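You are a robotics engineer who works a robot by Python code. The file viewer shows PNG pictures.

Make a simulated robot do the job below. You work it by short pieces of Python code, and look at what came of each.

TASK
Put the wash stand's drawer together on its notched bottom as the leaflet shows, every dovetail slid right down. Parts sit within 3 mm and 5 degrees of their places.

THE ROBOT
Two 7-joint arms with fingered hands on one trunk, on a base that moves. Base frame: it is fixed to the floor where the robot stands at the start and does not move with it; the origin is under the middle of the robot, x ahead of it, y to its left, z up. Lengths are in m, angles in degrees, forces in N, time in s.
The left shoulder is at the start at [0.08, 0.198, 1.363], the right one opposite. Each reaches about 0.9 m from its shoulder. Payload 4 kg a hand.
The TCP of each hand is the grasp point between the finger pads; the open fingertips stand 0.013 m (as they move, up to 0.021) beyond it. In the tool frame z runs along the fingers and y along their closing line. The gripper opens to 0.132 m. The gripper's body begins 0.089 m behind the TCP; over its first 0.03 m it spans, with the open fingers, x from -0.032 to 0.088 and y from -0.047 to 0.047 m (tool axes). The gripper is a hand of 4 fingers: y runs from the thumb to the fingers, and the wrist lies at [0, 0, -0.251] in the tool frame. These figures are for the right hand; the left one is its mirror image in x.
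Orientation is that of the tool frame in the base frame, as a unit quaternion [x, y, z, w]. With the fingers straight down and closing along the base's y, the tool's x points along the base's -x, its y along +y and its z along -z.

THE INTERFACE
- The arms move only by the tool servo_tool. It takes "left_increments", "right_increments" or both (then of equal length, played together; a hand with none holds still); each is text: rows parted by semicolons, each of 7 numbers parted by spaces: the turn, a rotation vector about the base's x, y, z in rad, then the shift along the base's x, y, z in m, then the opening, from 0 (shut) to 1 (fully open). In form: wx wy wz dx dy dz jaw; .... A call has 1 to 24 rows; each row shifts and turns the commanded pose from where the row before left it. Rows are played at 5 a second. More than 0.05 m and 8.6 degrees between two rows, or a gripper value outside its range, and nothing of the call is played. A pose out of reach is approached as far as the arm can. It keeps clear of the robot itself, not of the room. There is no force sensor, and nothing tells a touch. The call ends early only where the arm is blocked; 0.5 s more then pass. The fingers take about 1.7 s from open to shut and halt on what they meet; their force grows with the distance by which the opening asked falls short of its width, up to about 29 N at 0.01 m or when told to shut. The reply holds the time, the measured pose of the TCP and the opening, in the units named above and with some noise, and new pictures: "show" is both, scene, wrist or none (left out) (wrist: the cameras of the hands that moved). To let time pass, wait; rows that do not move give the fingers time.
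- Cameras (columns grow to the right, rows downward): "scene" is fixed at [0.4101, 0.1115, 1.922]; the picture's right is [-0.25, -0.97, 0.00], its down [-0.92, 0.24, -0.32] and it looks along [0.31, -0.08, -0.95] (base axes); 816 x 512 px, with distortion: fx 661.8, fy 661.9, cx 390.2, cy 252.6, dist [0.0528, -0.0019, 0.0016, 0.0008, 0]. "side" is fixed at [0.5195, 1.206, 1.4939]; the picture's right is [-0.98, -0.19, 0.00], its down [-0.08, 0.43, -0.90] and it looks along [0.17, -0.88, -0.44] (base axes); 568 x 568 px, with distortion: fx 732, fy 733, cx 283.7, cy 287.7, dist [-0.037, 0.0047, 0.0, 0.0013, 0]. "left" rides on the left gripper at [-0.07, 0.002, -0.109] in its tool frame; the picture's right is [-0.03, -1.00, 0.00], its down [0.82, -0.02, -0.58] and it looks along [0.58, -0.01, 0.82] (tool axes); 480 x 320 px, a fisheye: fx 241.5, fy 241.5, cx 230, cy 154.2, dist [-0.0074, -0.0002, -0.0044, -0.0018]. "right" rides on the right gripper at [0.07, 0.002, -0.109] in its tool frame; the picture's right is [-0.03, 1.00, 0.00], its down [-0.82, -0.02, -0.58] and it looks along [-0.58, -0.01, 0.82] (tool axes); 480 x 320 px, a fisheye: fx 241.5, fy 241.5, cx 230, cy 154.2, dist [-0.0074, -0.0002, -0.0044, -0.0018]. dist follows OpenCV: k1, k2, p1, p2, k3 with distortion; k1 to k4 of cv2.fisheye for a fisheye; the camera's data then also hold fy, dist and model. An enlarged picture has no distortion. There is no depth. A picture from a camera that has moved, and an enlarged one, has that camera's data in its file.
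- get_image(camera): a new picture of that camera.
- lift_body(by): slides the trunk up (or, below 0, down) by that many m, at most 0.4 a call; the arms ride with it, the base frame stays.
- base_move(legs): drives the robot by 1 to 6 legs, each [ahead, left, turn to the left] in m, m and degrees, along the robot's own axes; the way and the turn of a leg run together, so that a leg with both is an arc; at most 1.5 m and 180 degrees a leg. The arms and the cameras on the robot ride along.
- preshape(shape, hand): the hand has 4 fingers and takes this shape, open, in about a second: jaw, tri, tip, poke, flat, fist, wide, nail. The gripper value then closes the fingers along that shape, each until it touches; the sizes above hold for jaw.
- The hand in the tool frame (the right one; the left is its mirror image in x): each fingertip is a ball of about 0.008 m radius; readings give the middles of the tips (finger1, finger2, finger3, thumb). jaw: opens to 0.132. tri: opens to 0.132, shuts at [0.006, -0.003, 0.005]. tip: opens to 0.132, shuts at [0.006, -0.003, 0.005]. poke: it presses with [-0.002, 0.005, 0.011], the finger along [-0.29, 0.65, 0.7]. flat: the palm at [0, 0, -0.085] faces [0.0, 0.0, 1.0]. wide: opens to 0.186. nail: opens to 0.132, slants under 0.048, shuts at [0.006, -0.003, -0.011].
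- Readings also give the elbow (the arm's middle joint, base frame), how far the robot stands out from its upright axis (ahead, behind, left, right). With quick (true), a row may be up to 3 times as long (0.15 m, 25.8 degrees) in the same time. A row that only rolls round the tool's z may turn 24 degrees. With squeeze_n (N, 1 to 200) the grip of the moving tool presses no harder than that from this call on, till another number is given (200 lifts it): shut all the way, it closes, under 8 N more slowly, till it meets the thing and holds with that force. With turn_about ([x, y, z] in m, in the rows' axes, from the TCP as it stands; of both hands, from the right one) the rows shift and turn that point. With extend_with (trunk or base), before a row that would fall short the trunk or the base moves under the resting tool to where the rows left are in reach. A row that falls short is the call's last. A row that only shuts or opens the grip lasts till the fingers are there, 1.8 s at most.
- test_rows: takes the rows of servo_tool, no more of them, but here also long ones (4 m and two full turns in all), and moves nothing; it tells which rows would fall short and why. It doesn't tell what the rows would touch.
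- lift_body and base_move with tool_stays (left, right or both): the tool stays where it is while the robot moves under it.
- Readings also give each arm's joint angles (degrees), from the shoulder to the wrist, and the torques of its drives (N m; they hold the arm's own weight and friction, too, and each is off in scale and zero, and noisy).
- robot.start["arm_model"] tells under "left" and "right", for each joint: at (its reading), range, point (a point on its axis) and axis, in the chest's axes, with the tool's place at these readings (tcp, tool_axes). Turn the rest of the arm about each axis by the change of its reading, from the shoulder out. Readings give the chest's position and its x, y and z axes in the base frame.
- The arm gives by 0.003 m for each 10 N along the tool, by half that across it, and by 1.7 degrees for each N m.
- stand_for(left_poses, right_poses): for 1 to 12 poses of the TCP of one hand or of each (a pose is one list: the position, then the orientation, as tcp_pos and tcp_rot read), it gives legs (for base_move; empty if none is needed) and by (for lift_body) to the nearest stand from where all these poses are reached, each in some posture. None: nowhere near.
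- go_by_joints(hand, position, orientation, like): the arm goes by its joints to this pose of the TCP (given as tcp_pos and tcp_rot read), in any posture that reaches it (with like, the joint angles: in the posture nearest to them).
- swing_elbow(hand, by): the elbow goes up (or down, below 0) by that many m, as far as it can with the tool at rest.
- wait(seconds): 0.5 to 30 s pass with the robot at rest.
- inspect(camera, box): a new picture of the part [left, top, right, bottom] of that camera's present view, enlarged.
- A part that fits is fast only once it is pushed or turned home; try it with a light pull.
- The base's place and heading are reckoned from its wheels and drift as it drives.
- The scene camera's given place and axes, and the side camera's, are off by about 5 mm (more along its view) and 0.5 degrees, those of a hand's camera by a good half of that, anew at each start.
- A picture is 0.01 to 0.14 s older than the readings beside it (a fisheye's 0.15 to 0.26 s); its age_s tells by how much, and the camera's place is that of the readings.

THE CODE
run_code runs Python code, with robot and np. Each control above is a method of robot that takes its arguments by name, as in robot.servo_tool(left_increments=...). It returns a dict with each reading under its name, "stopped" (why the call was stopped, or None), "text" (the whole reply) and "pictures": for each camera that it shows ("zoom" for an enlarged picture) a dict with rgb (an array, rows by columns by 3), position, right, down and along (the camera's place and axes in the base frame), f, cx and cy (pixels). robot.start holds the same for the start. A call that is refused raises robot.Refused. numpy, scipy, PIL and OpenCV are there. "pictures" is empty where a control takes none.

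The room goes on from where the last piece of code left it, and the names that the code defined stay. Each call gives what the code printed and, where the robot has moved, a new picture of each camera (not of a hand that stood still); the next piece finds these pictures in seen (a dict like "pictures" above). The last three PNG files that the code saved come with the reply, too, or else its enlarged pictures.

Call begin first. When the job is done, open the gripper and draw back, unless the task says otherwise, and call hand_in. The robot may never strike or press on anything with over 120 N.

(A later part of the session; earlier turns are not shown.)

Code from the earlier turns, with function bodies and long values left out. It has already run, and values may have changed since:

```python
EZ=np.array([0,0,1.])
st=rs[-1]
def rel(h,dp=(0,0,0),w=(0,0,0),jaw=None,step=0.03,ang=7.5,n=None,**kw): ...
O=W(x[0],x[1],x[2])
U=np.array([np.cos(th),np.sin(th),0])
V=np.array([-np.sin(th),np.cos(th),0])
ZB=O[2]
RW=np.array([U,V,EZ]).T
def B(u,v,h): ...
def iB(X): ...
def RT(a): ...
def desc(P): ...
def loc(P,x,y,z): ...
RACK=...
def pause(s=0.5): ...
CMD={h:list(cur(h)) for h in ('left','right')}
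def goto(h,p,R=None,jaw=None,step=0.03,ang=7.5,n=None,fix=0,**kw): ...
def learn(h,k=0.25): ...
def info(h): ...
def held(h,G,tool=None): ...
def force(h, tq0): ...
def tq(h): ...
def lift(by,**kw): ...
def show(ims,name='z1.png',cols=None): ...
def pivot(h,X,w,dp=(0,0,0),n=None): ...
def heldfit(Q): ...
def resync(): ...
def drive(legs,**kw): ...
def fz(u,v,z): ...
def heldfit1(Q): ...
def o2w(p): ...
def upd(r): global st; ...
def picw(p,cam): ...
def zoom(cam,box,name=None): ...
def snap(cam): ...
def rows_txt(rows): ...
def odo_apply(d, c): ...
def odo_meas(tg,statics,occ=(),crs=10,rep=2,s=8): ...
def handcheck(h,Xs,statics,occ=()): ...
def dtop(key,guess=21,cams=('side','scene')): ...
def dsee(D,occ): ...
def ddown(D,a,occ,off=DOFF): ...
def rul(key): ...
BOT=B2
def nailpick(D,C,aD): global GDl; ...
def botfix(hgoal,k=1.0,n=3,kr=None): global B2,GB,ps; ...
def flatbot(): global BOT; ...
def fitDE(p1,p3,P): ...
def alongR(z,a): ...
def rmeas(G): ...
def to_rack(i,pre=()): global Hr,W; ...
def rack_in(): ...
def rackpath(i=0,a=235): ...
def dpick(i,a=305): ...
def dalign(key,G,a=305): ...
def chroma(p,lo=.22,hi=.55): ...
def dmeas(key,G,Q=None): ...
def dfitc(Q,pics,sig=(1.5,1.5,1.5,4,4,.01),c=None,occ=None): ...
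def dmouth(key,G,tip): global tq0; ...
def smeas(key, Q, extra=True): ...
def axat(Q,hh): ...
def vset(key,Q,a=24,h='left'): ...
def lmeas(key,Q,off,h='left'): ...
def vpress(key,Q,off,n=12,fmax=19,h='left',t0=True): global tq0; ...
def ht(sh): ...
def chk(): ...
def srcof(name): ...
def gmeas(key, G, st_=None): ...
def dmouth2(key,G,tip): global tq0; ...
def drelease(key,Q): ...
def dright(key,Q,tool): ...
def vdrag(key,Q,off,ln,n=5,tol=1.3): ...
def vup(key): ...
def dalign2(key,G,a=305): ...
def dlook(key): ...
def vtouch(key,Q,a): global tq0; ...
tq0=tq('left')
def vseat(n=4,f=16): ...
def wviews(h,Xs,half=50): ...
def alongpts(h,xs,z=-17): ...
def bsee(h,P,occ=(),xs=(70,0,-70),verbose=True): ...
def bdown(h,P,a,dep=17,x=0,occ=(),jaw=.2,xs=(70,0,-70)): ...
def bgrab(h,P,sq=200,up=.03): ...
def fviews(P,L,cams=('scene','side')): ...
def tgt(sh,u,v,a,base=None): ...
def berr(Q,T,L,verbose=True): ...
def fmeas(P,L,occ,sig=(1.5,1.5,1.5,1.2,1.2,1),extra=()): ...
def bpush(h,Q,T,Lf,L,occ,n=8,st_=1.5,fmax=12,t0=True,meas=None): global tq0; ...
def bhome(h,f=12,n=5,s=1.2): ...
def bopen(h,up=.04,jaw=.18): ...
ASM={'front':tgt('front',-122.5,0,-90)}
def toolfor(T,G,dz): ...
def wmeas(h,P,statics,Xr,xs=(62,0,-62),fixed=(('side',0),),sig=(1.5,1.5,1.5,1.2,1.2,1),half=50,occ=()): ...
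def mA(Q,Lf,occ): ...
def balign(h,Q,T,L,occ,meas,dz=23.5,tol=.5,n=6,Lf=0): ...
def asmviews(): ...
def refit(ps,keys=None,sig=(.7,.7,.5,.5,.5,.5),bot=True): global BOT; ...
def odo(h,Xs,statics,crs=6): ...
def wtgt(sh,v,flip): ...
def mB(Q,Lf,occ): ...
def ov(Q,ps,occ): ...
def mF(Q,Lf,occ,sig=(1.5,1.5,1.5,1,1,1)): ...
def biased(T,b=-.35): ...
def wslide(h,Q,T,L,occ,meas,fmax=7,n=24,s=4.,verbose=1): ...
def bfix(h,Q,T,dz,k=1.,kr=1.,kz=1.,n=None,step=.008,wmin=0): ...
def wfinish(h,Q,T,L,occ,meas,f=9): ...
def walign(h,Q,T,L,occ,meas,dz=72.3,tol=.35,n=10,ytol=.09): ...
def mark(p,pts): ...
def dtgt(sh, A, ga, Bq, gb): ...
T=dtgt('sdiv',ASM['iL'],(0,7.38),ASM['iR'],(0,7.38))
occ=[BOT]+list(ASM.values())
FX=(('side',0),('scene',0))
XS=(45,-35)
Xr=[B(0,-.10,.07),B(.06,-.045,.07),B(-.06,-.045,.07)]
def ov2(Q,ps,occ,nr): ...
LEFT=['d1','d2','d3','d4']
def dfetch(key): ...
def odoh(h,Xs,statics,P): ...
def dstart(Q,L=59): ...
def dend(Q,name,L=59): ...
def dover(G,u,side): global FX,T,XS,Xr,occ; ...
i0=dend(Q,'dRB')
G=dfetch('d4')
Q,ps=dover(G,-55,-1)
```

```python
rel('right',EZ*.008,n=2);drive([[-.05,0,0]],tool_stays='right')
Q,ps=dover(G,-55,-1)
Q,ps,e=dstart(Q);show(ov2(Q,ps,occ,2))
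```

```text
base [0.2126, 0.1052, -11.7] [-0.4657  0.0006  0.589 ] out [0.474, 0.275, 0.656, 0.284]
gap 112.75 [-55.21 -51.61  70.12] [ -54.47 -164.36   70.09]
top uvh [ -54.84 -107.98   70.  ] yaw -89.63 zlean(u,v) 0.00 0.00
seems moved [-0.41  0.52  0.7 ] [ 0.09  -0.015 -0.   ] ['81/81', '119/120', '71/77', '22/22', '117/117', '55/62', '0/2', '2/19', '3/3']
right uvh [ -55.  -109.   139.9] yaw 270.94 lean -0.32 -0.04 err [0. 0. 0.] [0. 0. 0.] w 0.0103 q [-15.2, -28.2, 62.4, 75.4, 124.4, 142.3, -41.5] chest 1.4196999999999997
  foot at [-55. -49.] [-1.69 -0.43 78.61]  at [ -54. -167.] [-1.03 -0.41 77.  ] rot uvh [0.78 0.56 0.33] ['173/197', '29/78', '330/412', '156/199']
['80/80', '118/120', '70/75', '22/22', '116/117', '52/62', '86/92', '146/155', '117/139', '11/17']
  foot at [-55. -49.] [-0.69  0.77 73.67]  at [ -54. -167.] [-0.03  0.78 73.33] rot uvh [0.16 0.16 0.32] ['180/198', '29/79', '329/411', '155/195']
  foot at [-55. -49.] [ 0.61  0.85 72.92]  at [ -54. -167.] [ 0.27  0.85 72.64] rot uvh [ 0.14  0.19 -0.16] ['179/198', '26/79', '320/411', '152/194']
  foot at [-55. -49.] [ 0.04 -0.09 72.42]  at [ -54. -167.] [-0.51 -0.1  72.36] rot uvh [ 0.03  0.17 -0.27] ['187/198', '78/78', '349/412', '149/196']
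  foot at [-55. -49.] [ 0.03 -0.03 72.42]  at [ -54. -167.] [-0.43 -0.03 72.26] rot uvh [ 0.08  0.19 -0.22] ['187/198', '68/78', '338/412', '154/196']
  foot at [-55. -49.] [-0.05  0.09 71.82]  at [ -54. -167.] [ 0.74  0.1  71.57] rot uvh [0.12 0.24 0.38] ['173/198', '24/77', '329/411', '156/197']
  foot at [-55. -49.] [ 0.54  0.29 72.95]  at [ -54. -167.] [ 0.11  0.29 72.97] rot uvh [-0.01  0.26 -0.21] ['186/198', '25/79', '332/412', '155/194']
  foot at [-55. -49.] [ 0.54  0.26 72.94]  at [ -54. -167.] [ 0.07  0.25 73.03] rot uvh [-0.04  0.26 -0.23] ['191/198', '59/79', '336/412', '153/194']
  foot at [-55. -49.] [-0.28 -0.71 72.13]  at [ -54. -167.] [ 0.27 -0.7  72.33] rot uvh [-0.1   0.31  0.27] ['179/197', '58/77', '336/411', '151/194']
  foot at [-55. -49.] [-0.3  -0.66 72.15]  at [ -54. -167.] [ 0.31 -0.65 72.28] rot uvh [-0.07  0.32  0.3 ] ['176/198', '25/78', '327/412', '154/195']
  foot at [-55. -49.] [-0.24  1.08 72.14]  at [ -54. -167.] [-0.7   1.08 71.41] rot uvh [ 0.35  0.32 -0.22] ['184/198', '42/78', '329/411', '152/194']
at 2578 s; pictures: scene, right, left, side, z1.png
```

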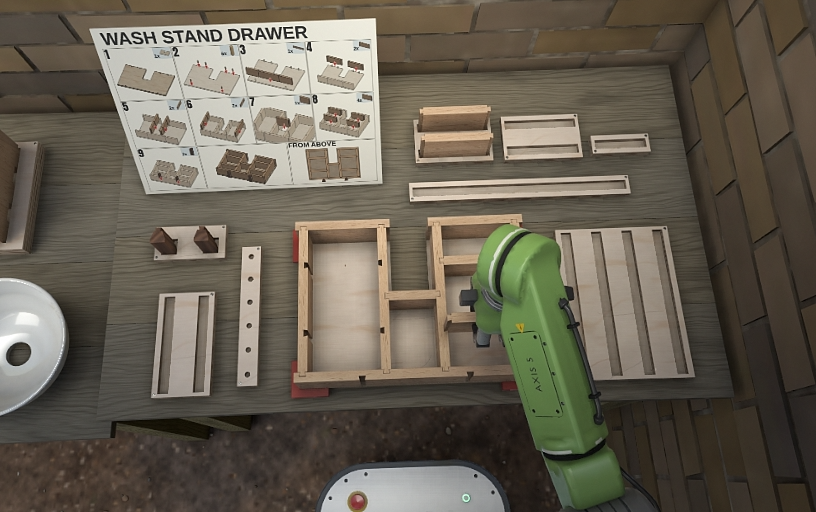

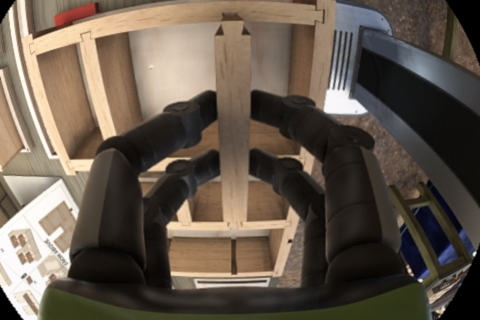

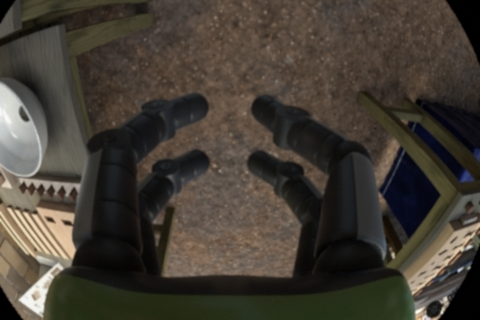

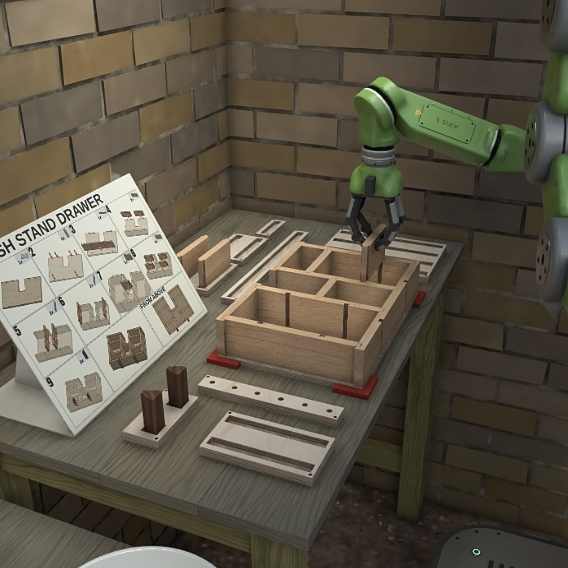

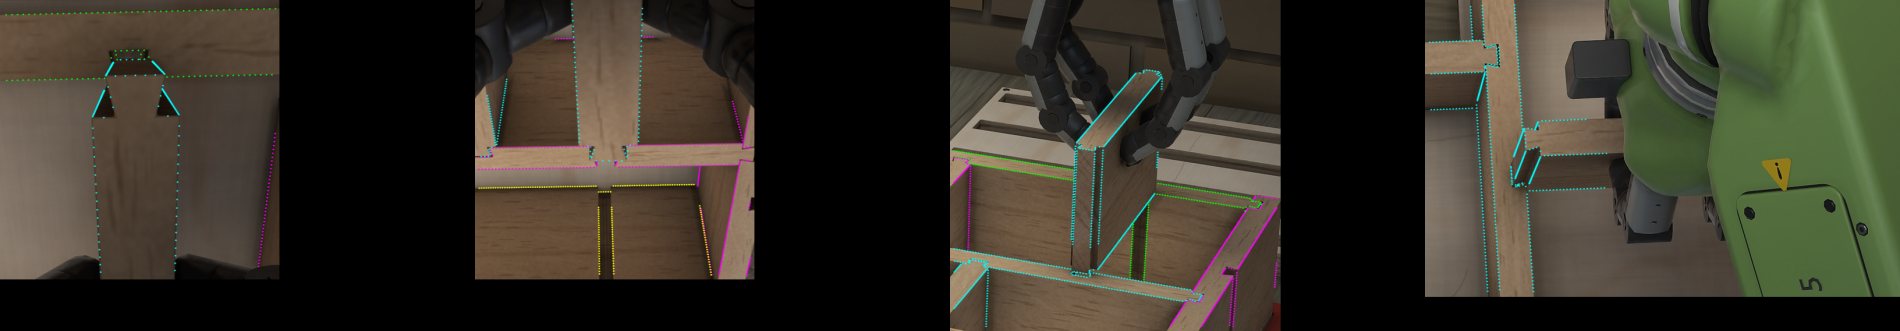

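```python
def dstart(Q,L=59):
    Q,ps,e,w=walign('right',Q,T,L,occ,mB,tol=.44,ytol=.36,n=12)
    if abs(e[:,:2]).max()<.5:
        Q,ps,e,w,F=bpush('right',Q,T,0,L,occ,n=5,st_=1.3,fmax=3,meas=mB)
    return Q,ps,e
Q,ps,e=dstart(Q);show(ov2(Q,ps,occ,2))
```

```text
foot at [-55. -49.] [ 0.8  -0.65 71.99]  at [ -54. -167.] [ 0.34 -0.65 72.49] rot uvh [-0.24 -0.12 -0.22] ['187/198', '56/79', '327/411', '149/194']
  foot at [-55. -49.] [ 0.75 -0.54 72.03]  at [ -54. -167.] [ 0.35 -0.54 72.45] rot uvh [-0.21 -0.11 -0.19] ['182/198', '26/79', '327/411', '153/194']
  foot at [-55. -49.] [ 0.3   0.54 72.57]  at [ -54. -167.] [-0.28  0.54 73.2 ] rot uvh [-0.31 -0.13 -0.28] ['190/198', '76/79', '349/411', '161/195']
  foot at [-55. -49.] [ 0.54  0.4  71.86]  at [ -54. -167.] [ 0.24  0.4  72.25] rot uvh [-0.19 -0.09 -0.15] ['174/198', '21/79', '320/411', '164/192']
  foot at [-55. -49.] [ 0.03 -0.62 71.34]  at [ -54. -167.] [-0.51 -0.62 71.91] rot uvh [-0.28 -0.11 -0.26] ['188/198', '68/79', '349/411', '152/195']
  foot at [-55. -49.] [ 0.03 -0.29 72.47]  at [ -54. -167.] [-0.5  -0.29 73.02] rot uvh [-0.27 -0.09 -0.25] ['185/198', '50/79', '340/411', '159/197']
  foot at [-55. -49.] [-0.01 -0.25 72.42]  at [ -54. -167.] [-0.44 -0.25 72.88] rot uvh [-0.22 -0.08 -0.21] ['180/198', '30/79', '329/411', '161/197']
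F [ 0.7  0.3 -0.5]  foot at [-55. -49.] [-0.02  0.53 70.68]  at [ -54. -167.] [-0.46  0.53 71.11] rot uvh [-0.21 -0.1  -0.22] ['171/198', '40/77', '321/411', '160/195']
F [0.1 0.2 1.2]  foot at [-55. -49.] [ 0.15 -0.61 68.77]  at [ -54. -167.] [-0.78 -0.61 69.78] rot uvh [-0.49 -0.17 -0.45] ['174/196', '29/77', '309/405', '155/192']
F [-0.6  0.4  3.5]  foot at [-55. -49.] [ 0.17 -0.61 68.16]  at [ -54. -167.] [-0.7  -0.6  69.75] rot uvh [-0.78  0.3  -0.42] ['187/198', '34/79', '316/403', '166/192']
at 2589 s; pictures: scene, side, z1.png
```

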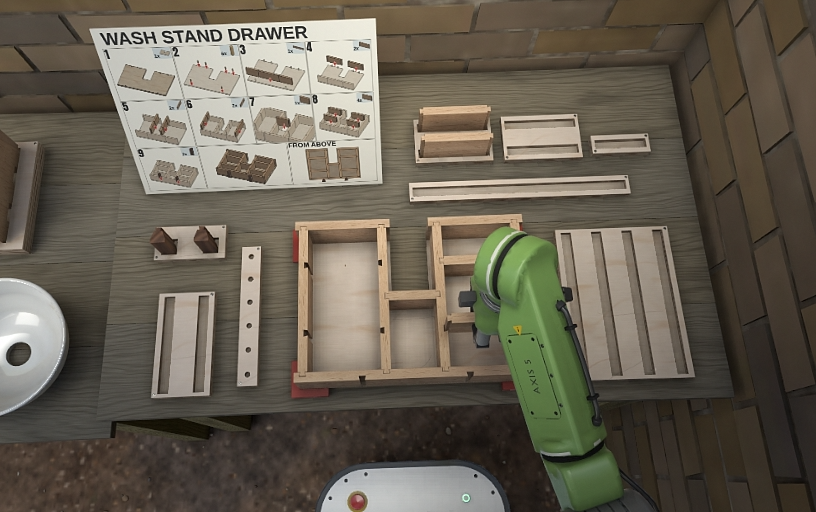

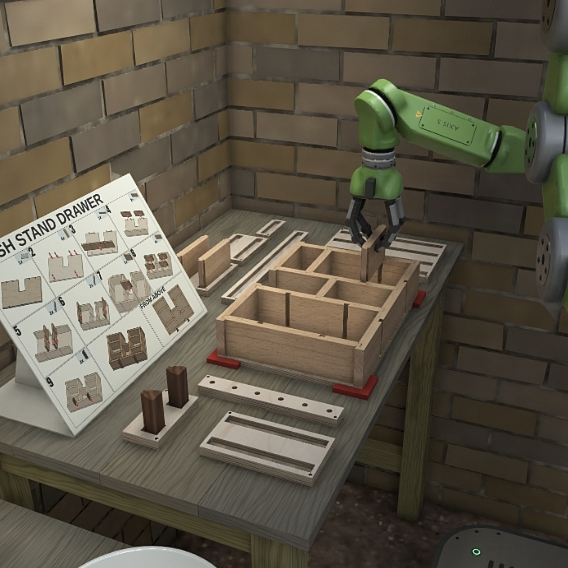

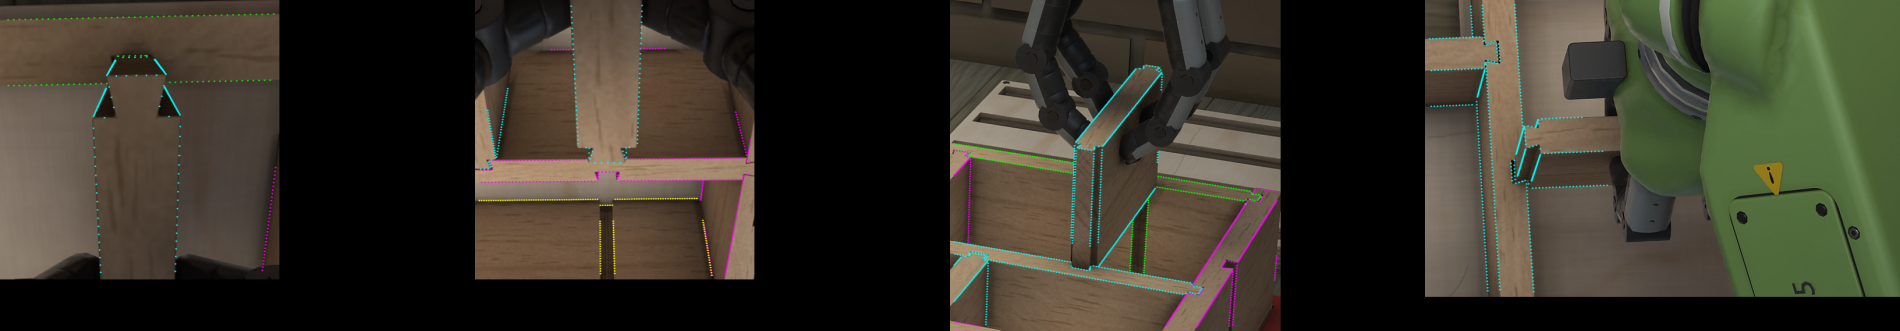

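```python
rel('right',EZ*.0016,n=2);pause()
pivot('right',loc(Q,-59,0,-70),RW@np.radians([0,0,.35]),dp=V*.0005,n=2);pause()
Q,ps=mB(Q,0,occ);e,w=berr(Q,T,59);print(np.round(force('right',tq0),1))
Q,ps,e,w,F=bpush('right',Q,T,0,59,occ,n=4,st_=1.3,fmax=3,meas=mB,t0=False)
show(ov2(Q,ps,occ,2))
```

```text
foot at [-55. -49.] [-0.03  0.05 69.84]  at [ -54. -167.] [-0.13  0.05 70.59] rot uvh [-0.36  0.04 -0.05] ['187/198', '63/79', '332/411', '156/193']
[ 0.2  0.1 -0. ]
F [ 1.2 -0.9  1.2]  foot at [-55. -49.] [-0.16  1.17 68.41]  at [ -54. -167.] [ 0.23  1.17 69.05] rot uvh [-0.31 -0.45  0.19] ['179/195', '28/78', '316/400', '152/189']
F [ 1.6 -1.2  3.2]  foot at [-55. -49.] [-0.14  1.07 68.35]  at [ -54. -167.] [ 0.3   1.08 68.86] rot uvh [-0.24 -0.72  0.21] ['188/194', '59/80', '319/400', '147/190']
at 2595 s; pictures: scene, side, z1.png
```

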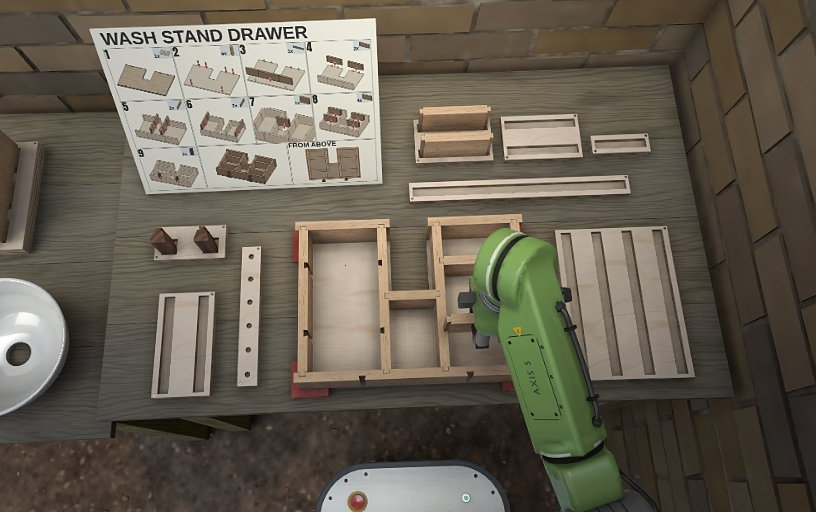

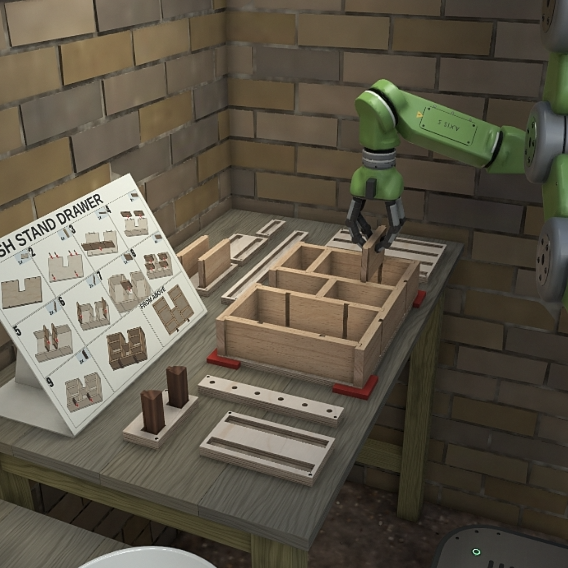

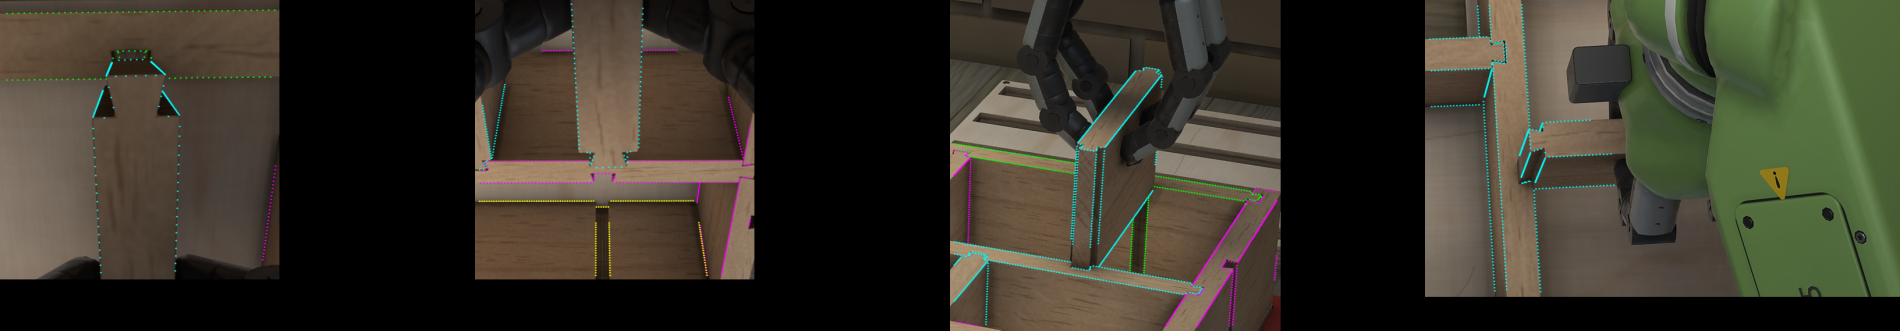

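```python
rel('right',EZ*.001-V*.001+U*.0002,n=3);pause()
Q,ps=mB(Q,0,occ);e,w=berr(Q,T,59);print(np.round(force('right',tq0),1))
Q,ps,e,w,F=bpush('right',Q,T,0,59,occ,n=3,st_=1.3,fmax=3,meas=mB,t0=False)
show(ov2(Q,ps,occ,2))
```

```text
foot at [-55. -49.] [-0.07  0.78 67.83]  at [ -54. -167.] [ 0.35  0.78 68.65] rot uvh [-0.4  -0.34  0.21] ['189/196', '42/79', '313/400', '149/190']
[ 0.4 -1.4  3.5]
F [ 1.3 -0.4  0.7]  foot at [-55. -49.] [ 0.05  0.27 65.54]  at [ -54. -167.] [ 0.34  0.28 66.75] rot uvh [-0.58 -0.36  0.15] ['186/195', '34/78', '321/396', '142/189']
F [-0.2 -0.4  0.4]  foot at [-55. -49.] [ 0.03  0.27 64.06]  at [ -54. -167.] [ 0.34  0.28 65.19] rot uvh [-0.55  0.04  0.15] ['186/198', '31/78', '322/395', '146/191']
F [ 1.  -0.7  0.4]  foot at [-55. -49.] [ 0.01  0.31 62.74]  at [ -54. -167.] [ 0.38  0.32 63.72] rot uvh [-0.47 -0.28  0.18] ['174/196', '25/77', '319/393', '148/187']
at 2599 s; pictures: scene, right, side, z1.png
```

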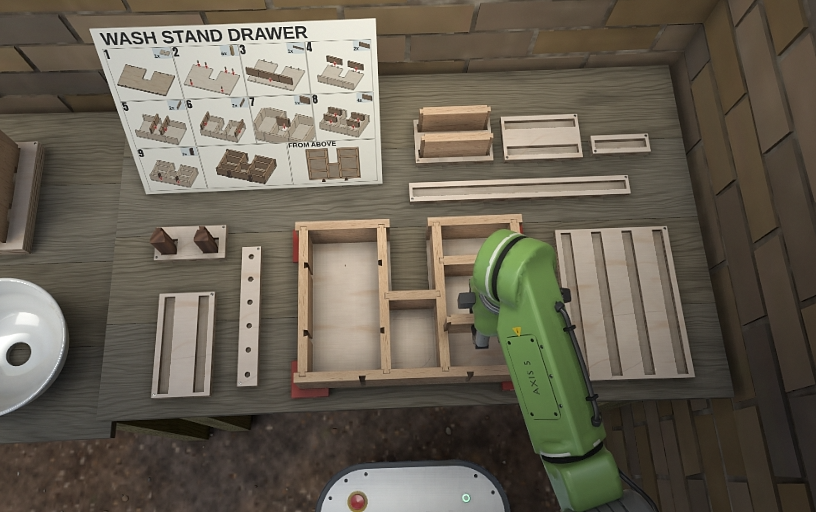

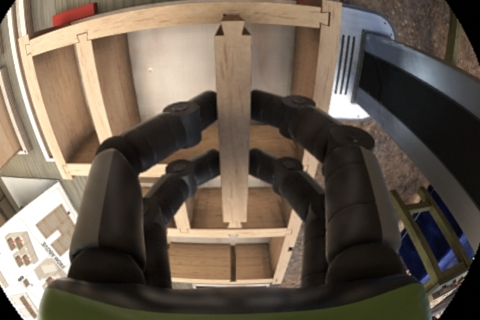

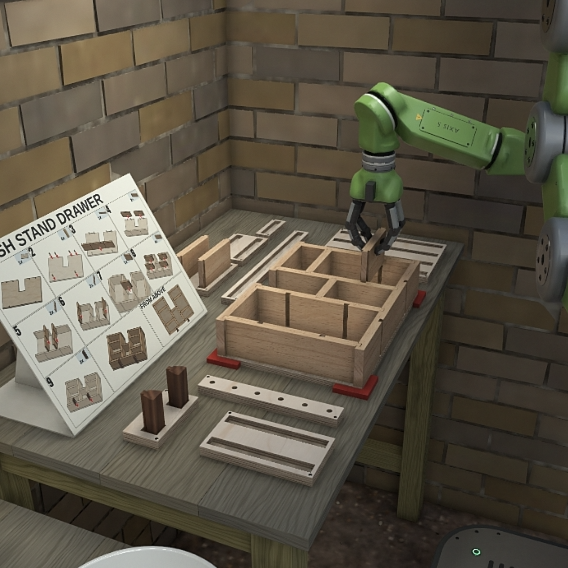

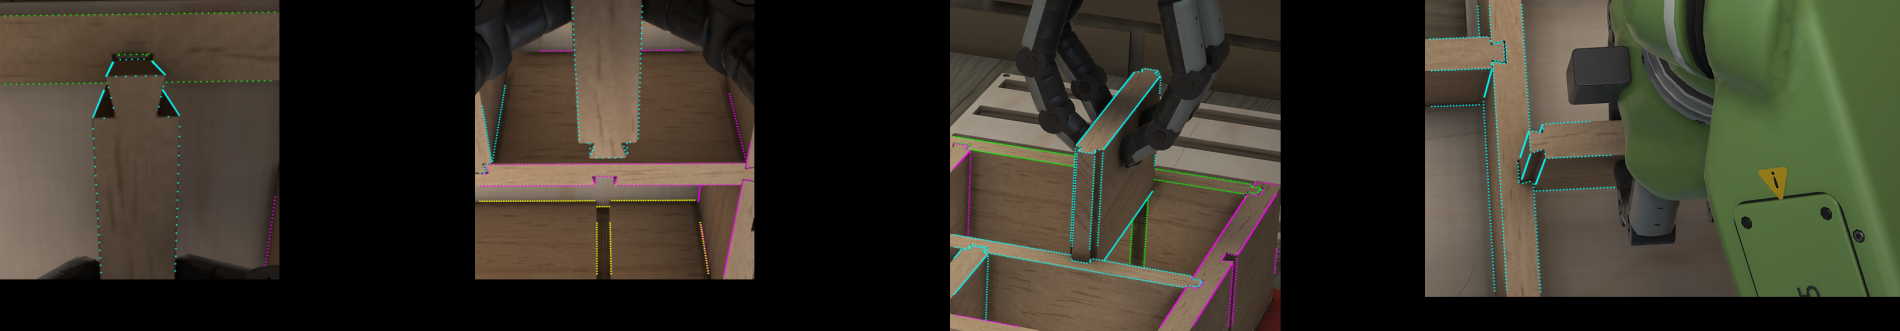

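```python
pivot('right',loc(Q,0,0,-65),RW@np.radians([.3,.1,0]),n=2);pause();Q,ps=mB(Q,0,occ);berr(Q,T,59)
i0=dend(Q,'dRF')
G=dfetch('d1');Q,ps=dover(G,55,1);show(i0+ov2(Q,ps,occ,2),cols=4)
```

```text
foot at [-55. -49.] [ 0.05  0.31 62.88]  at [ -54. -167.] [ 0.24  0.31 63.63] rot uvh [-0.36 -0.15  0.09] ['187/198', '70/78', '341/393', '150/188']
F [ 2.4 -0.   0.3] [ 0.07  0.22 59.77] [ 0.35  0.22 60.46] rot [-0.33 -0.54  0.14]
F [-0.2  0.   0. ] [ 0.15 -0.31 54.63] [ 0.19 -0.31 54.66] rot [-0.01  0.05  0.02]
F [-0.8 -0.4  0.6] [ 0.22  0.27 50.94] [ 0.27  0.27 51.14] rot [-0.1   0.2   0.02]
F [ 0.1 -0.7  1.1] [ 0.02  0.35 47.01] [ 0.31  0.35 47.3 ] rot [-0.14 -0.06  0.14]
F [ 1.7 -0.2 -0.1] [ 0.02  0.31 43.72] [ 0.32  0.31 43.89] rot [-0.08 -0.09  0.14]
F [-0.5 -0.5  0.7] [ 0.07  0.34 39.84] [ 0.36  0.35 40.04] rot [-0.1   0.09  0.14]
F [-1.5 -0.8  1.2] [ 0.2   0.33 35.84] [ 0.37  0.33 35.96] rot [-0.06  0.15  0.08]
F [-1.2 -0.7  1.1] [ 0.04  0.34 32.68] [ 0.39  0.34 32.68] rot [0.   0.11 0.17]
F [-0.  -3.1  1.9] [ 0.2   0.25 28.77] [ 0.37  0.25 29.39] rot [-0.3  -0.05  0.09]
F [-1.3 -0.9  1.4] [ 0.33  0.27 24.39] [ 0.41  0.28 24.83] rot [-0.21  0.01  0.04]
F [1.3 1.1 0.2] [ 0.23  0.02 20.4 ] [ 0.61  0.02 19.76] rot [ 0.31 -0.07  0.19]
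F [-1.  -1.1  0.2] [ 0.23  0.56 16.24] [ 0.62  0.57 15.76] rot [0.23 0.03 0.19]
F [-2.1 -0.8  1.8] [ 0.22  0.63 13.1 ] [ 0.62  0.63 12.55] rot [0.27 0.03 0.19]
F [ 1.1 -0.6  1.7] [0.29 0.36 8.49] [0.49 0.36 8.35] rot [0.07 0.04 0.1 ]
F [1.4 0.3 2. ] [ 0.8  -0.3   3.81] [ 0.48 -0.3   3.71] rot [ 0.05 -0.23 -0.16]
F [ 1.4 -0.2  1.9] [ 0.13 -0.23  1.5 ] [-0.19 -0.24  1.4 ] rot [ 0.05  0.3  -0.16]
F [ 1.4 -0.2  1.9] [ 0.14 -0.16 -0.13] [-0.15 -0.16 -0.05] rot [-0.04  0.27 -0.14]
F [ 1.5 -0.2  1.7]
F [-0.9 -1.   5.8]
F [-1.3 -1.3  7.5]
F [-2.4 -1.8 10.3]
  foot at [-55. -49.] [ 0.15 -0.1  -0.78]  at [ -54. -167.] [-0.15 -0.1  -0.64] rot uvh [-0.07  0.38 -0.15] ['60/79', '43/71', '152/176', '33/77']
[-1.6896 -0.439   1.2587]
BOT top uvh [-0.23  0.58  0.  ] yaw -0.01 zlean(u,v) 0.00 0.00
front top uvh [-122.32    0.75   69.7 ] yaw -89.94 zlean(u,v) 0.33 -0.06 [2049 2420]
bL top uvh [122.5  109.18  70.09] yaw -90.13 zlean(u,v) -0.06 0.07 [655 693]
bR top uvh [ 122.57 -107.99   70.08] yaw -89.71 zlean(u,v) -0.07 -0.01 [685 752]
iR top uvh [ -0.22 -44.15  70.09] yaw 0.00 zlean(u,v) 0.01 -0.00 [1261 1335]
iL top uvh [-0.26 45.65 70.08] yaw 179.92 zlean(u,v) -0.00 0.42 [2018 2077]
oR top uvh [   0.43 -171.63   70.1 ] yaw 0.02 zlean(u,v) 0.02 0.08 [874 948]
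oL top uvh [  0.23 173.07  70.1 ] yaw 179.90 zlean(u,v) 0.00 0.16 [1569 1628]
sd top uvh [-0.14  0.67 70.1 ] yaw -89.91 zlean(u,v) -0.13 -0.16 [471 585]
dRB top uvh [  55.15 -108.22   70.09] yaw -89.76 zlean(u,v) -0.12 0.04 [754 869]
dRF top uvh [ -54.67 -107.94   69.91] yaw -89.71 zlean(u,v) 0.00 0.12 [674 794]
trunk 1.3857999999999997
base [0.3573, 0.0721, -11.9] [-0.3118 -0.0011  0.555 ] out [0.649, 0.275, 0.656, 0.309]
seems moved [-0.85 -0.95  0.4 ] [-0.004  0.09   0.059] ['27/29', '73/77', '38/38', '123/132', '117/179', '92/106', '44/57']
  top in tool [-0.57  1.84 21.79] yaw 0.03 ['78/78', '93/99']
  top in tool [ 1.2  -1.14 -7.69] yaw 0.02 ['60/60', '91/92']
  top in tool [ 0.06  0.25 -7.06] yaw 0.04 ['59/59', '93/95']
right uvh [279.1 -90.2  57.5] yaw 269.98 lean 0.16 0.02 err [0.8 0.3 1.7] [ 0.01 -0.11  0.02] w 0.0216 q [-12.1, 22.2, 28.0, 44.4, 141.3, 116.0, -26.7] chest 1.3853999999999997
w 0.0099 [[17.3, 13.4, 5.1], [-18.1, 11.7, 5.7], [-18.4, -11.7, 4.2], [18.0, -10.9, 3.9]]
F [ 0.5  0.2 -0. ]
  top in tool [ 0.19  0.84 -8.6 ] yaw 0.57 ['58/58', '94/94']
[[17.3, 13.4, 5.1], [-18.1, 11.7, 5.7], [-18.4, -11.7, 4.2], [18.0, -10.9, 3.9]]
base [0.261, 0.0979, -12.0] [-0.4127  0.0018  0.555 ] out [0.535, 0.275, 0.656, 0.275]
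trunk 1.4212999999999998
gap 112.65 [ 55.21 165.6   70.12] [54.75 52.95 70.03]
top uvh [ 54.98 109.28  70.  ] yaw -90.24 zlean(u,v) 0.00 0.00
seems moved [-0.11  0.3  -0.22] [-0.034 -0.066 -0.144] ['23/23', '114/114', '63/64', '13/20', '125/129', '30/30', '5/5', '14/14']
right uvh [ 55.1 108.3 139.1] yaw 270.45 lean -0.13 -0.34 err [-0. -0.  0.] [ 0. -0. -0.] w 0.0099 q [-38.5, 13.7, 36.1, 55.4, 130.6, 133.3, -11.4] chest 1.4207999999999998
  foot at [ 55. 168.] [ 0.23 -0.99 77.42]  at [55. 50.] [ 0.57 -0.99 76.98] rot uvh [ 0.21 -0.39  0.16] ['173/192', '53/77', '256/347', '94/102']
['23/23', '113/113', '63/64', '21/21', '123/127', '26/29', '34/34', '87/89']
at 2678 s; pictures: scene, right, left, side, z1.png
```

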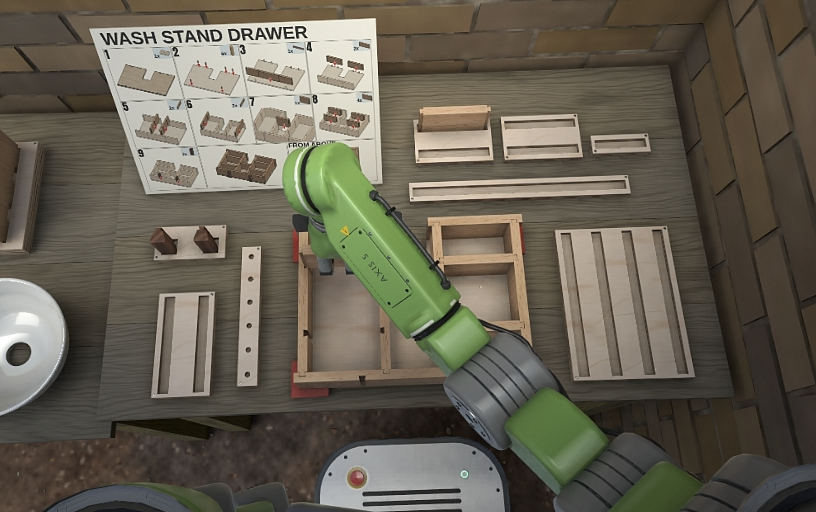

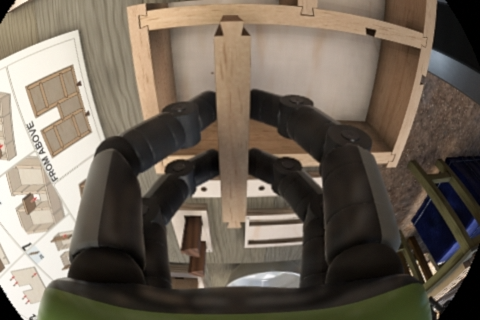

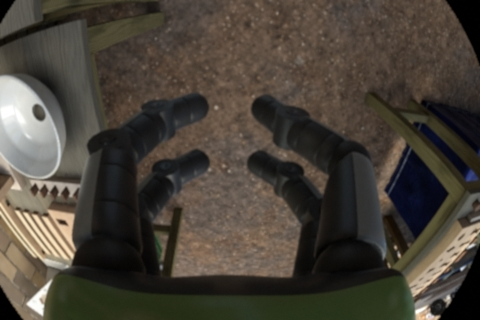

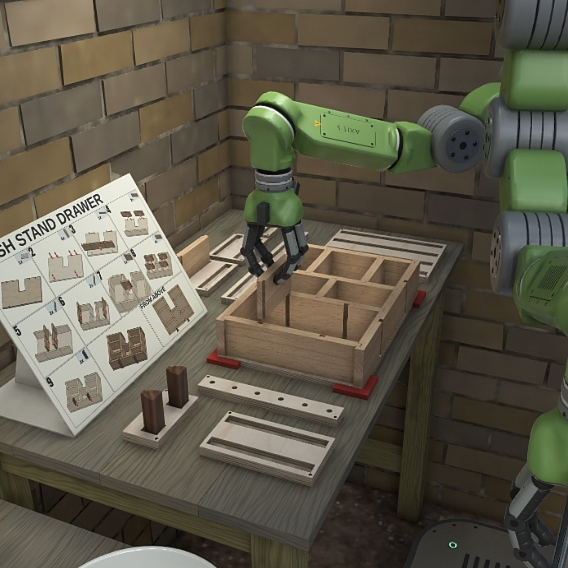

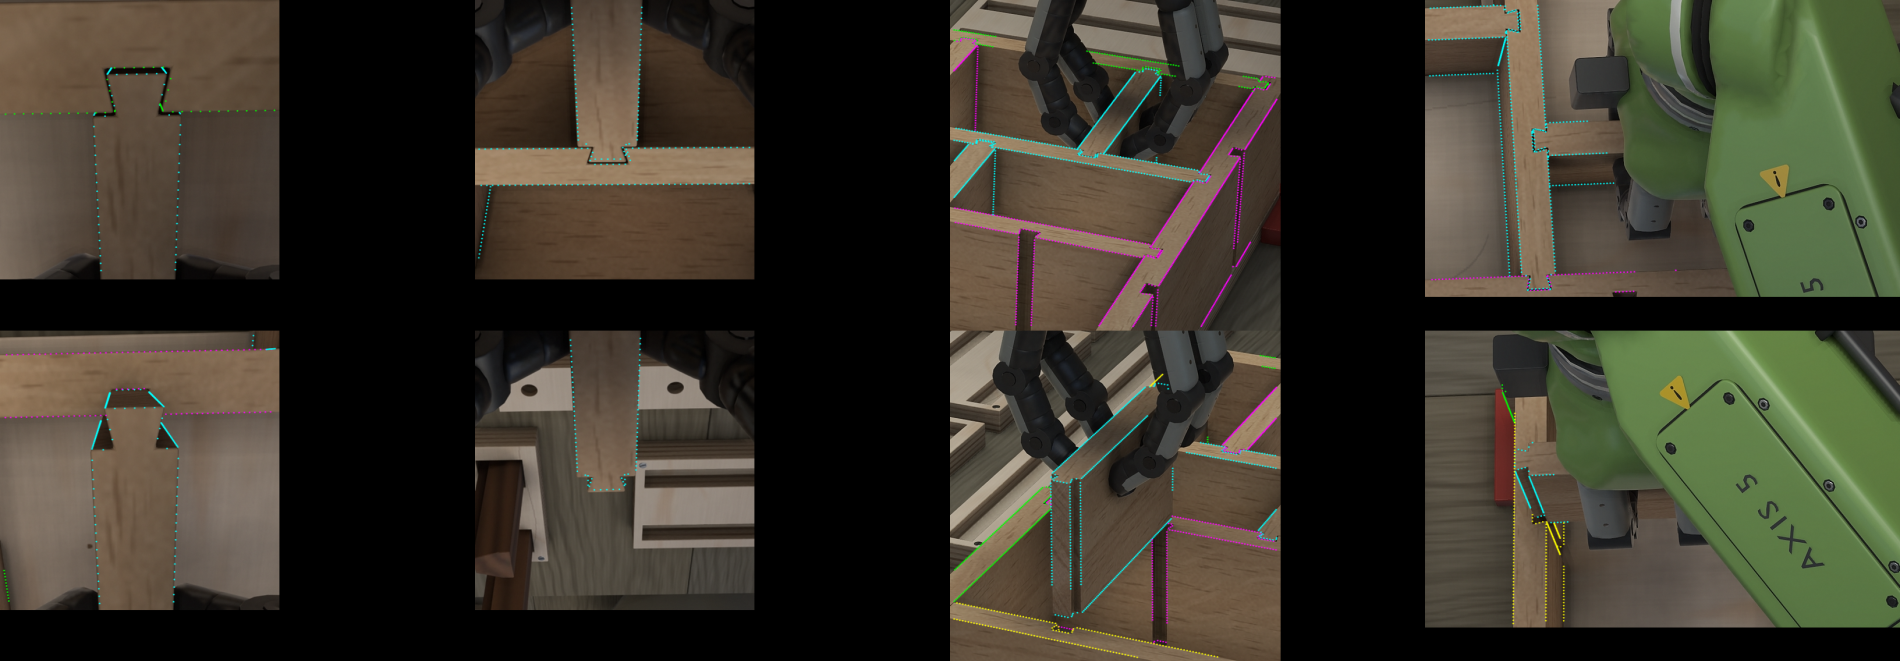

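```python
def dstart(Q,L=59,h='right',meas=None):
    global tq0
    meas=meas or mB
    Q,ps,e,w=walign(h,Q,T,L,occ,meas,tol=.44,ytol=.33,n=8);tq0=tq(h);F=np.zeros(3)
    if abs(e[:,:2]).max()>1.2: return Q,ps,e
    for k in range(14):
        c=e[:,:2].mean(0)
        if F[2]>2.6:
            pivot(h,loc(Q,0,0,-70),RW@np.radians([0,0,-w[2]*.8*(abs(w[2])>.2)]),dp=RW@np.r_[-c*.8,1.3]/1000,n=3);dz=.6
        else:
            rel(h,RW@np.r_[np.where(abs(c)>.35,-c*.4,0),-1.3]/1000,n=2);dz=-1
        pause();F=force(h,tq0);Q=dict(Q);Q['t']=Q['t']+EZ*dz/1000
        Q,ps=meas(Q,0,occ);print('F',np.round(F,1),end='');e,w=berr(Q,T,L)
        if e[:,2].max()<66 or F[2]>7 or abs(w[:2]).max()>1.6: break
    return Q,ps,e
Q,ps,e=dstart(Q);show(ov2(Q,ps,occ,2))
```

```text
foot at [ 55. 168.] [ 0.65  1.18 72.92]  at [55. 50.] [ 0.94  1.18 72.49] rot uvh [ 0.21 -0.37  0.14] ['176/191', '50/79', '232/342', '94/102']
  foot at [ 55. 168.] [-0.3   0.7  73.79]  at [55. 50.] [ 0.02  0.7  73.46] rot uvh [0.16 0.12 0.16] ['181/191', '57/79', '268/346', '93/101']
  foot at [ 55. 168.] [-0.27 -0.27 72.63]  at [55. 50.] [ 0.11 -0.27 72.23] rot uvh [0.19 0.2  0.18] ['174/192', '47/79', '233/340', '90/100']
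F [ 0.   0.1 -0.1]  foot at [ 55. 168.] [-0.3  -0.19 71.61]  at [55. 50.] [ 0.03 -0.19 71.28] rot uvh [0.16 0.18 0.16] ['179/191', '51/79', '250/355', '89/99']
F [ 0.   0.1 -0.1]  foot at [ 55. 168.] [-0.23 -0.1  70.54]  at [55. 50.] [ 0.07 -0.11 70.19] rot uvh [0.17 0.17 0.15] ['178/191', '49/77', '235/351', '87/102']
F [ 0.5  0.5 -0.4]  foot at [ 55. 168.] [-0.25 -0.02 69.04]  at [55. 50.] [ 0.08 -0.02 68.76] rot uvh [0.14 0.08 0.16] ['180/191', '53/79', '247/334', '91/98']
F [0.5 0.6 0.2]  foot at [ 55. 168.] [ 0.28 -0.39 67.32]  at [55. 50.] [ 0.39 -0.39 66.5 ] rot uvh [0.4  0.03 0.05] ['162/191', '53/77', '200/333', '89/98']
F [ 2.   1.2 -0.2]  foot at [ 55. 168.] [ 0.18 -0.33 65.77]  at [55. 50.] [ 0.31 -0.33 65.15] rot uvh [ 0.3  -0.41  0.06] ['167/188', '49/78', '198/337', '89/96']
at 2687 s; pictures: scene, right, side, z1.png
```

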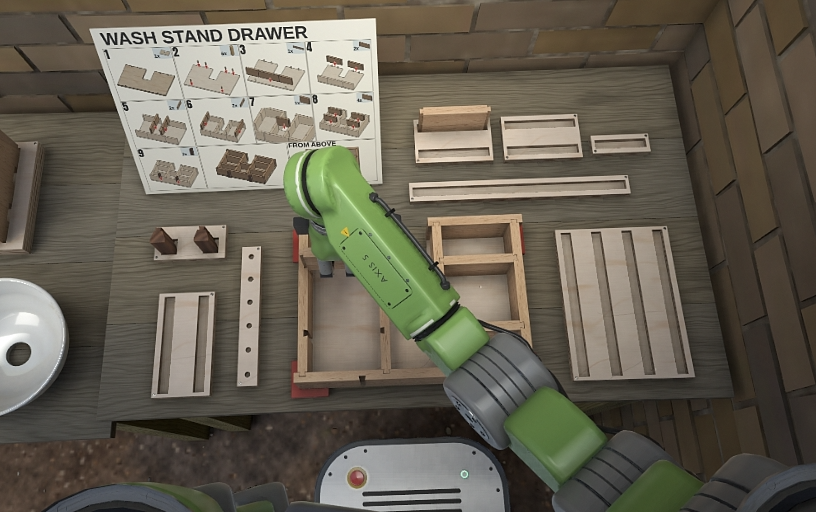

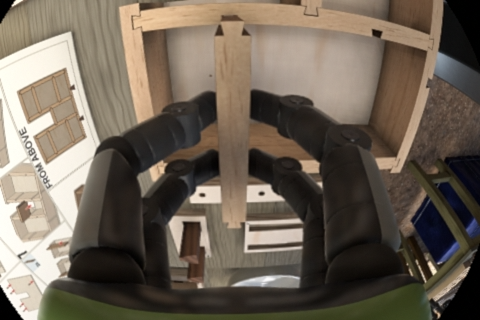

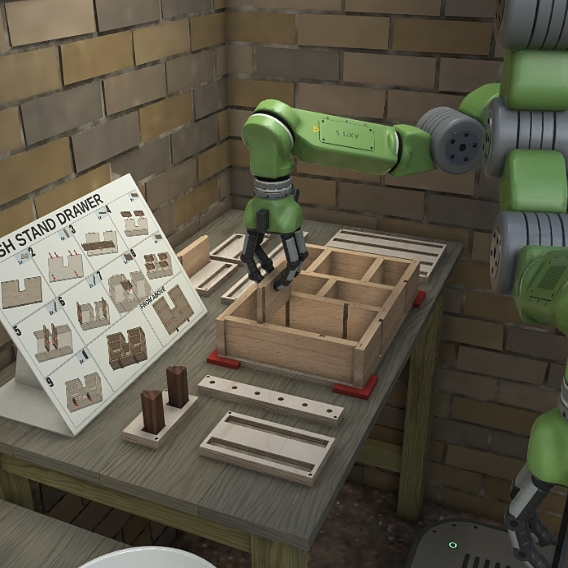

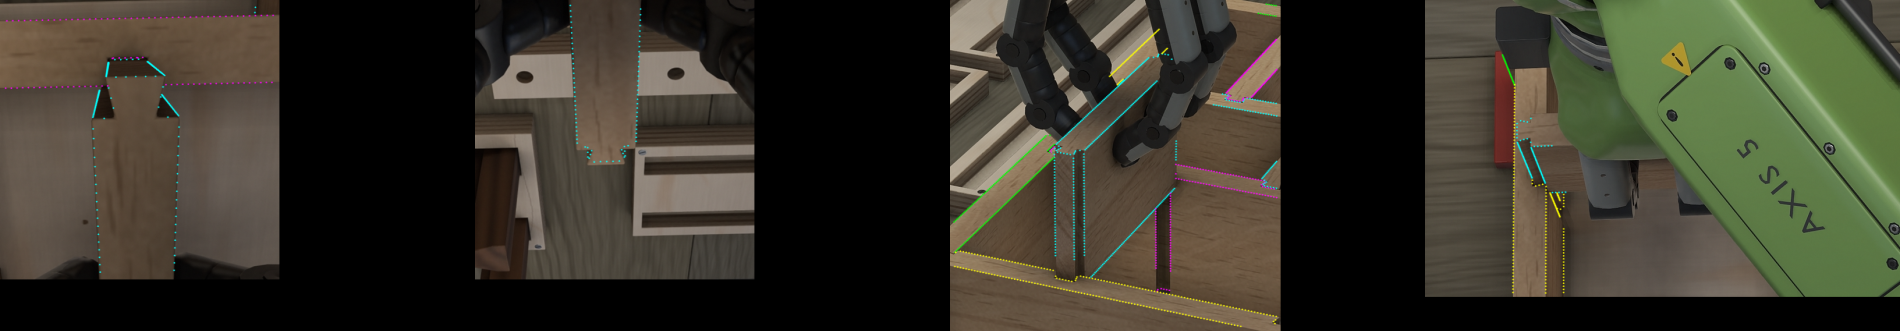

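```python
i0=dend(Q,'dLB')
G=dfetch('d2');Q,ps=dover(G,-55,1);show(i0+ov2(Q,ps,occ,2),cols=4)
```

```text
F [0.7 0.1 0. ] [ 0.05 -0.26 61.48] [ 0.15 -0.25 60.78] rot [ 0.34 -0.15  0.05]
F [ 0.6  0.4 -0.2] [-0.   -0.09 58.  ] [ 0.27 -0.09 57.43] rot [0.27 0.14 0.13]
F [ 0.2 -0.   0.2] [ 0.02  0.17 54.69] [ 0.29  0.17 54.2 ] rot [0.24 0.08 0.13]
F [ 0.4  0.1 -0.2] [ 0.01  0.07 50.2 ] [ 0.35  0.06 49.82] rot [0.18 0.22 0.16]
F [0.1 0.1 0.4] [ 0.15 -0.18 47.  ] [ 0.41 -0.18 46.28] rot [0.35 0.07 0.13]
F [-0.  -0.1  0.3] [ 0.16 -0.03 42.3 ] [ 0.33 -0.03 41.78] rot [0.25 0.12 0.08]
F [ 0.1 -0.   0.1] [ 0.13  0.   38.39] [ 0.3   0.   37.86] rot [0.26 0.1  0.08]
F [-0.1 -0.   0.7] [ 0.16 -0.   35.03] [ 0.32  0.   34.56] rot [0.23 0.09 0.08]
F [1.9 0.3 0.4] [-0.29  0.13 31.13] [ 0.22  0.13 30.72] rot [ 0.2  -0.21  0.25]
F [ 0.4 -0.2  0. ] [-0.21  0.03 26.06] [ 0.28  0.03 25.63] rot [0.21 0.01 0.24]
F [-2.1 -0.3  1.9] [-0.04 -0.08 23.22] [ 0.4  -0.08 23.04] rot [0.09 0.02 0.21]
F [-0.4  1.2  1.3] [ 0.04 -0.23 20.05] [ 0.58 -0.23 19.32] rot [ 0.35 -0.17  0.26]
F [-2.   0.5  1.1] [ 0.02 -0.05 15.24] [ 0.62 -0.05 14.55] rot [ 0.33 -0.17  0.29]
F [-0.5 -0.1  1.1] [ 0.08 -0.06 12.25] [ 0.66 -0.06 11.66] rot [ 0.28 -0.22  0.28]
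F [ 0.  -0.8  0.9] [0.27 0.31 7.27] [0.93 0.31 7.48] rot [-0.1  -0.6   0.32]
F [-0.1 -0.4  1.1] [0.42 0.22 3.26] [1.07 0.22 3.27] rot [-0.01 -0.67  0.32]
F [-0.1 -0.4  1.3] [-0.05  0.25  1.41] [0.6  0.25 1.35] rot [ 0.03 -0.29  0.32]
F [-0.1  0.5  2.1] [ 0.05 -0.48  0.32] [ 0.45 -0.48  0.4 ] rot [-0.04 -0.31  0.2 ]
F [-0.  -0.   3.4]
F [-0.6 -1.9  7.7]
F [-1.7 -3.  10.6]
  foot at [ 55. 168.] [ 0.04 -0.34  0.19]  at [55. 50.] [ 0.56 -0.34  0.35] rot uvh [-0.08 -0.33  0.25] ['53/66', '73/74', '148/164', '38/61']
[-0.0472 -0.8911  4.1293]
BOT top uvh [-0.24  0.57  0.  ] yaw -0.00 zlean(u,v) 0.00 0.00
front top uvh [-122.33    0.74   69.71] yaw -89.94 zlean(u,v) 0.32 -0.06 [2059 2407]
bL top uvh [122.44 109.07  70.1 ] yaw -90.12 zlean(u,v) -0.06 0.07 [646 691]
bR top uvh [ 122.57 -107.98   70.08] yaw -89.71 zlean(u,v) -0.07 -0.01 [683 752]
iR top uvh [ -0.23 -44.16  70.09] yaw 0.00 zlean(u,v) 0.01 -0.00 [1279 1335]
iL top uvh [ 0.04 45.57 70.09] yaw 179.87 zlean(u,v) -0.00 0.41 [1691 1812]
oR top uvh [   0.41 -171.64   70.11] yaw 0.02 zlean(u,v) 0.02 0.08 [874 950]
oL top uvh [ -0.02 173.02  70.1 ] yaw 179.89 zlean(u,v) 0.01 0.18 [1442 1488]
sd top uvh [-0.07  0.68 70.09] yaw -90.00 zlean(u,v) -0.13 -0.17 [461 579]
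dRB top uvh [  55.15 -108.22   70.1 ] yaw -89.76 zlean(u,v) -0.12 0.04 [754 869]
dRF top uvh [ -54.66 -107.92   69.87] yaw -89.74 zlean(u,v) 0.01 0.19 [698 818]
dLB top uvh [ 55.   108.93  70.01] yaw -89.99 zlean(u,v) -0.18 -0.04 [ 882 1023]
trunk 1.387
base [0.3553, 0.0739, -12.1] [-0.3142  0.      0.5564] out [0.595, 0.275, 0.655, 0.312]
seems moved [-0.09 -0.01 -0.29] [-0.04   0.058  0.015] ['31/31', '77/78', '120/130', '58/103', '91/105']
  top in tool [-0.97 -1.66 22.38] yaw 0.24 ['77/77', '93/101']
  top in tool [-0.16  1.22 -7.76] yaw -0.05 ['58/58', '91/94']
  top in tool [-0.21  0.16 -8.75] yaw -0.04 ['56/57', '93/94']
right uvh [330.9 -88.4  55.5] yaw 270.11 lean -0.16 -0.02 err [-0.1  0.2 -0. ] [0.   0.19 0.19] w 0.0207 q [-10.9, 44.4, 9.7, 31.5, 147.7, 103.6, -21.6] chest 1.3868999999999998
w 0.0089 [[18.4, 13.3, 4.9], [-17.4, 11.9, 4.9], [-18.2, -12.4, 4.1], [18.2, -10.3, 5.2]]
F [-0.9 -0.2 -0.1]
  top in tool [-0.05  0.94 -9.89] yaw 1.00 ['56/57', '95/98']
[[18.4, 13.3, 4.9], [-17.4, 11.9, 4.9], [-18.2, -12.4, 4.1], [18.2, -10.3, 5.2]]
base [0.2602, 0.0941, -11.8] [-0.4133 -0.0009  0.556 ] out [0.537, 0.275, 0.656, 0.275]
trunk 1.4202999999999997
gap 112.68 [-55.03 165.75  70.13] [-54.94  53.07  70.03]
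top uvh [-54.99 109.41  70.  ] yaw -89.96 zlean(u,v) 0.00 0.00
seems moved [-0.99  0.05  0.24] [-0.089  0.008  0.065] ['39/39', '123/124', '24/27', '78/78', '126/127', '63/64', '20/20']
right uvh [-53.1 111.5 139.2] yaw 270.85 lean -1.06 -0.04 err [ 0.  -0.   0.1] [ 0. -0.  0.] w 0.0085 q [-47.4, -4.2, 43.5, 71.7, 122.7, 145.5, -11.4] chest 1.4203999999999999
  foot at [-55. 168.] [ 0.6   2.34 78.69]  at [-55.  50.] [ 1.21  2.34 78.33] rot uvh [0.18 0.57 0.3 ] ['181/190', '77/79', '330/408', '75/92']
['38/38', '118/122', '26/27', '76/76', '126/128', '61/62', '87/102']
at 2768 s; pictures: scene, right, side, z1.png
```

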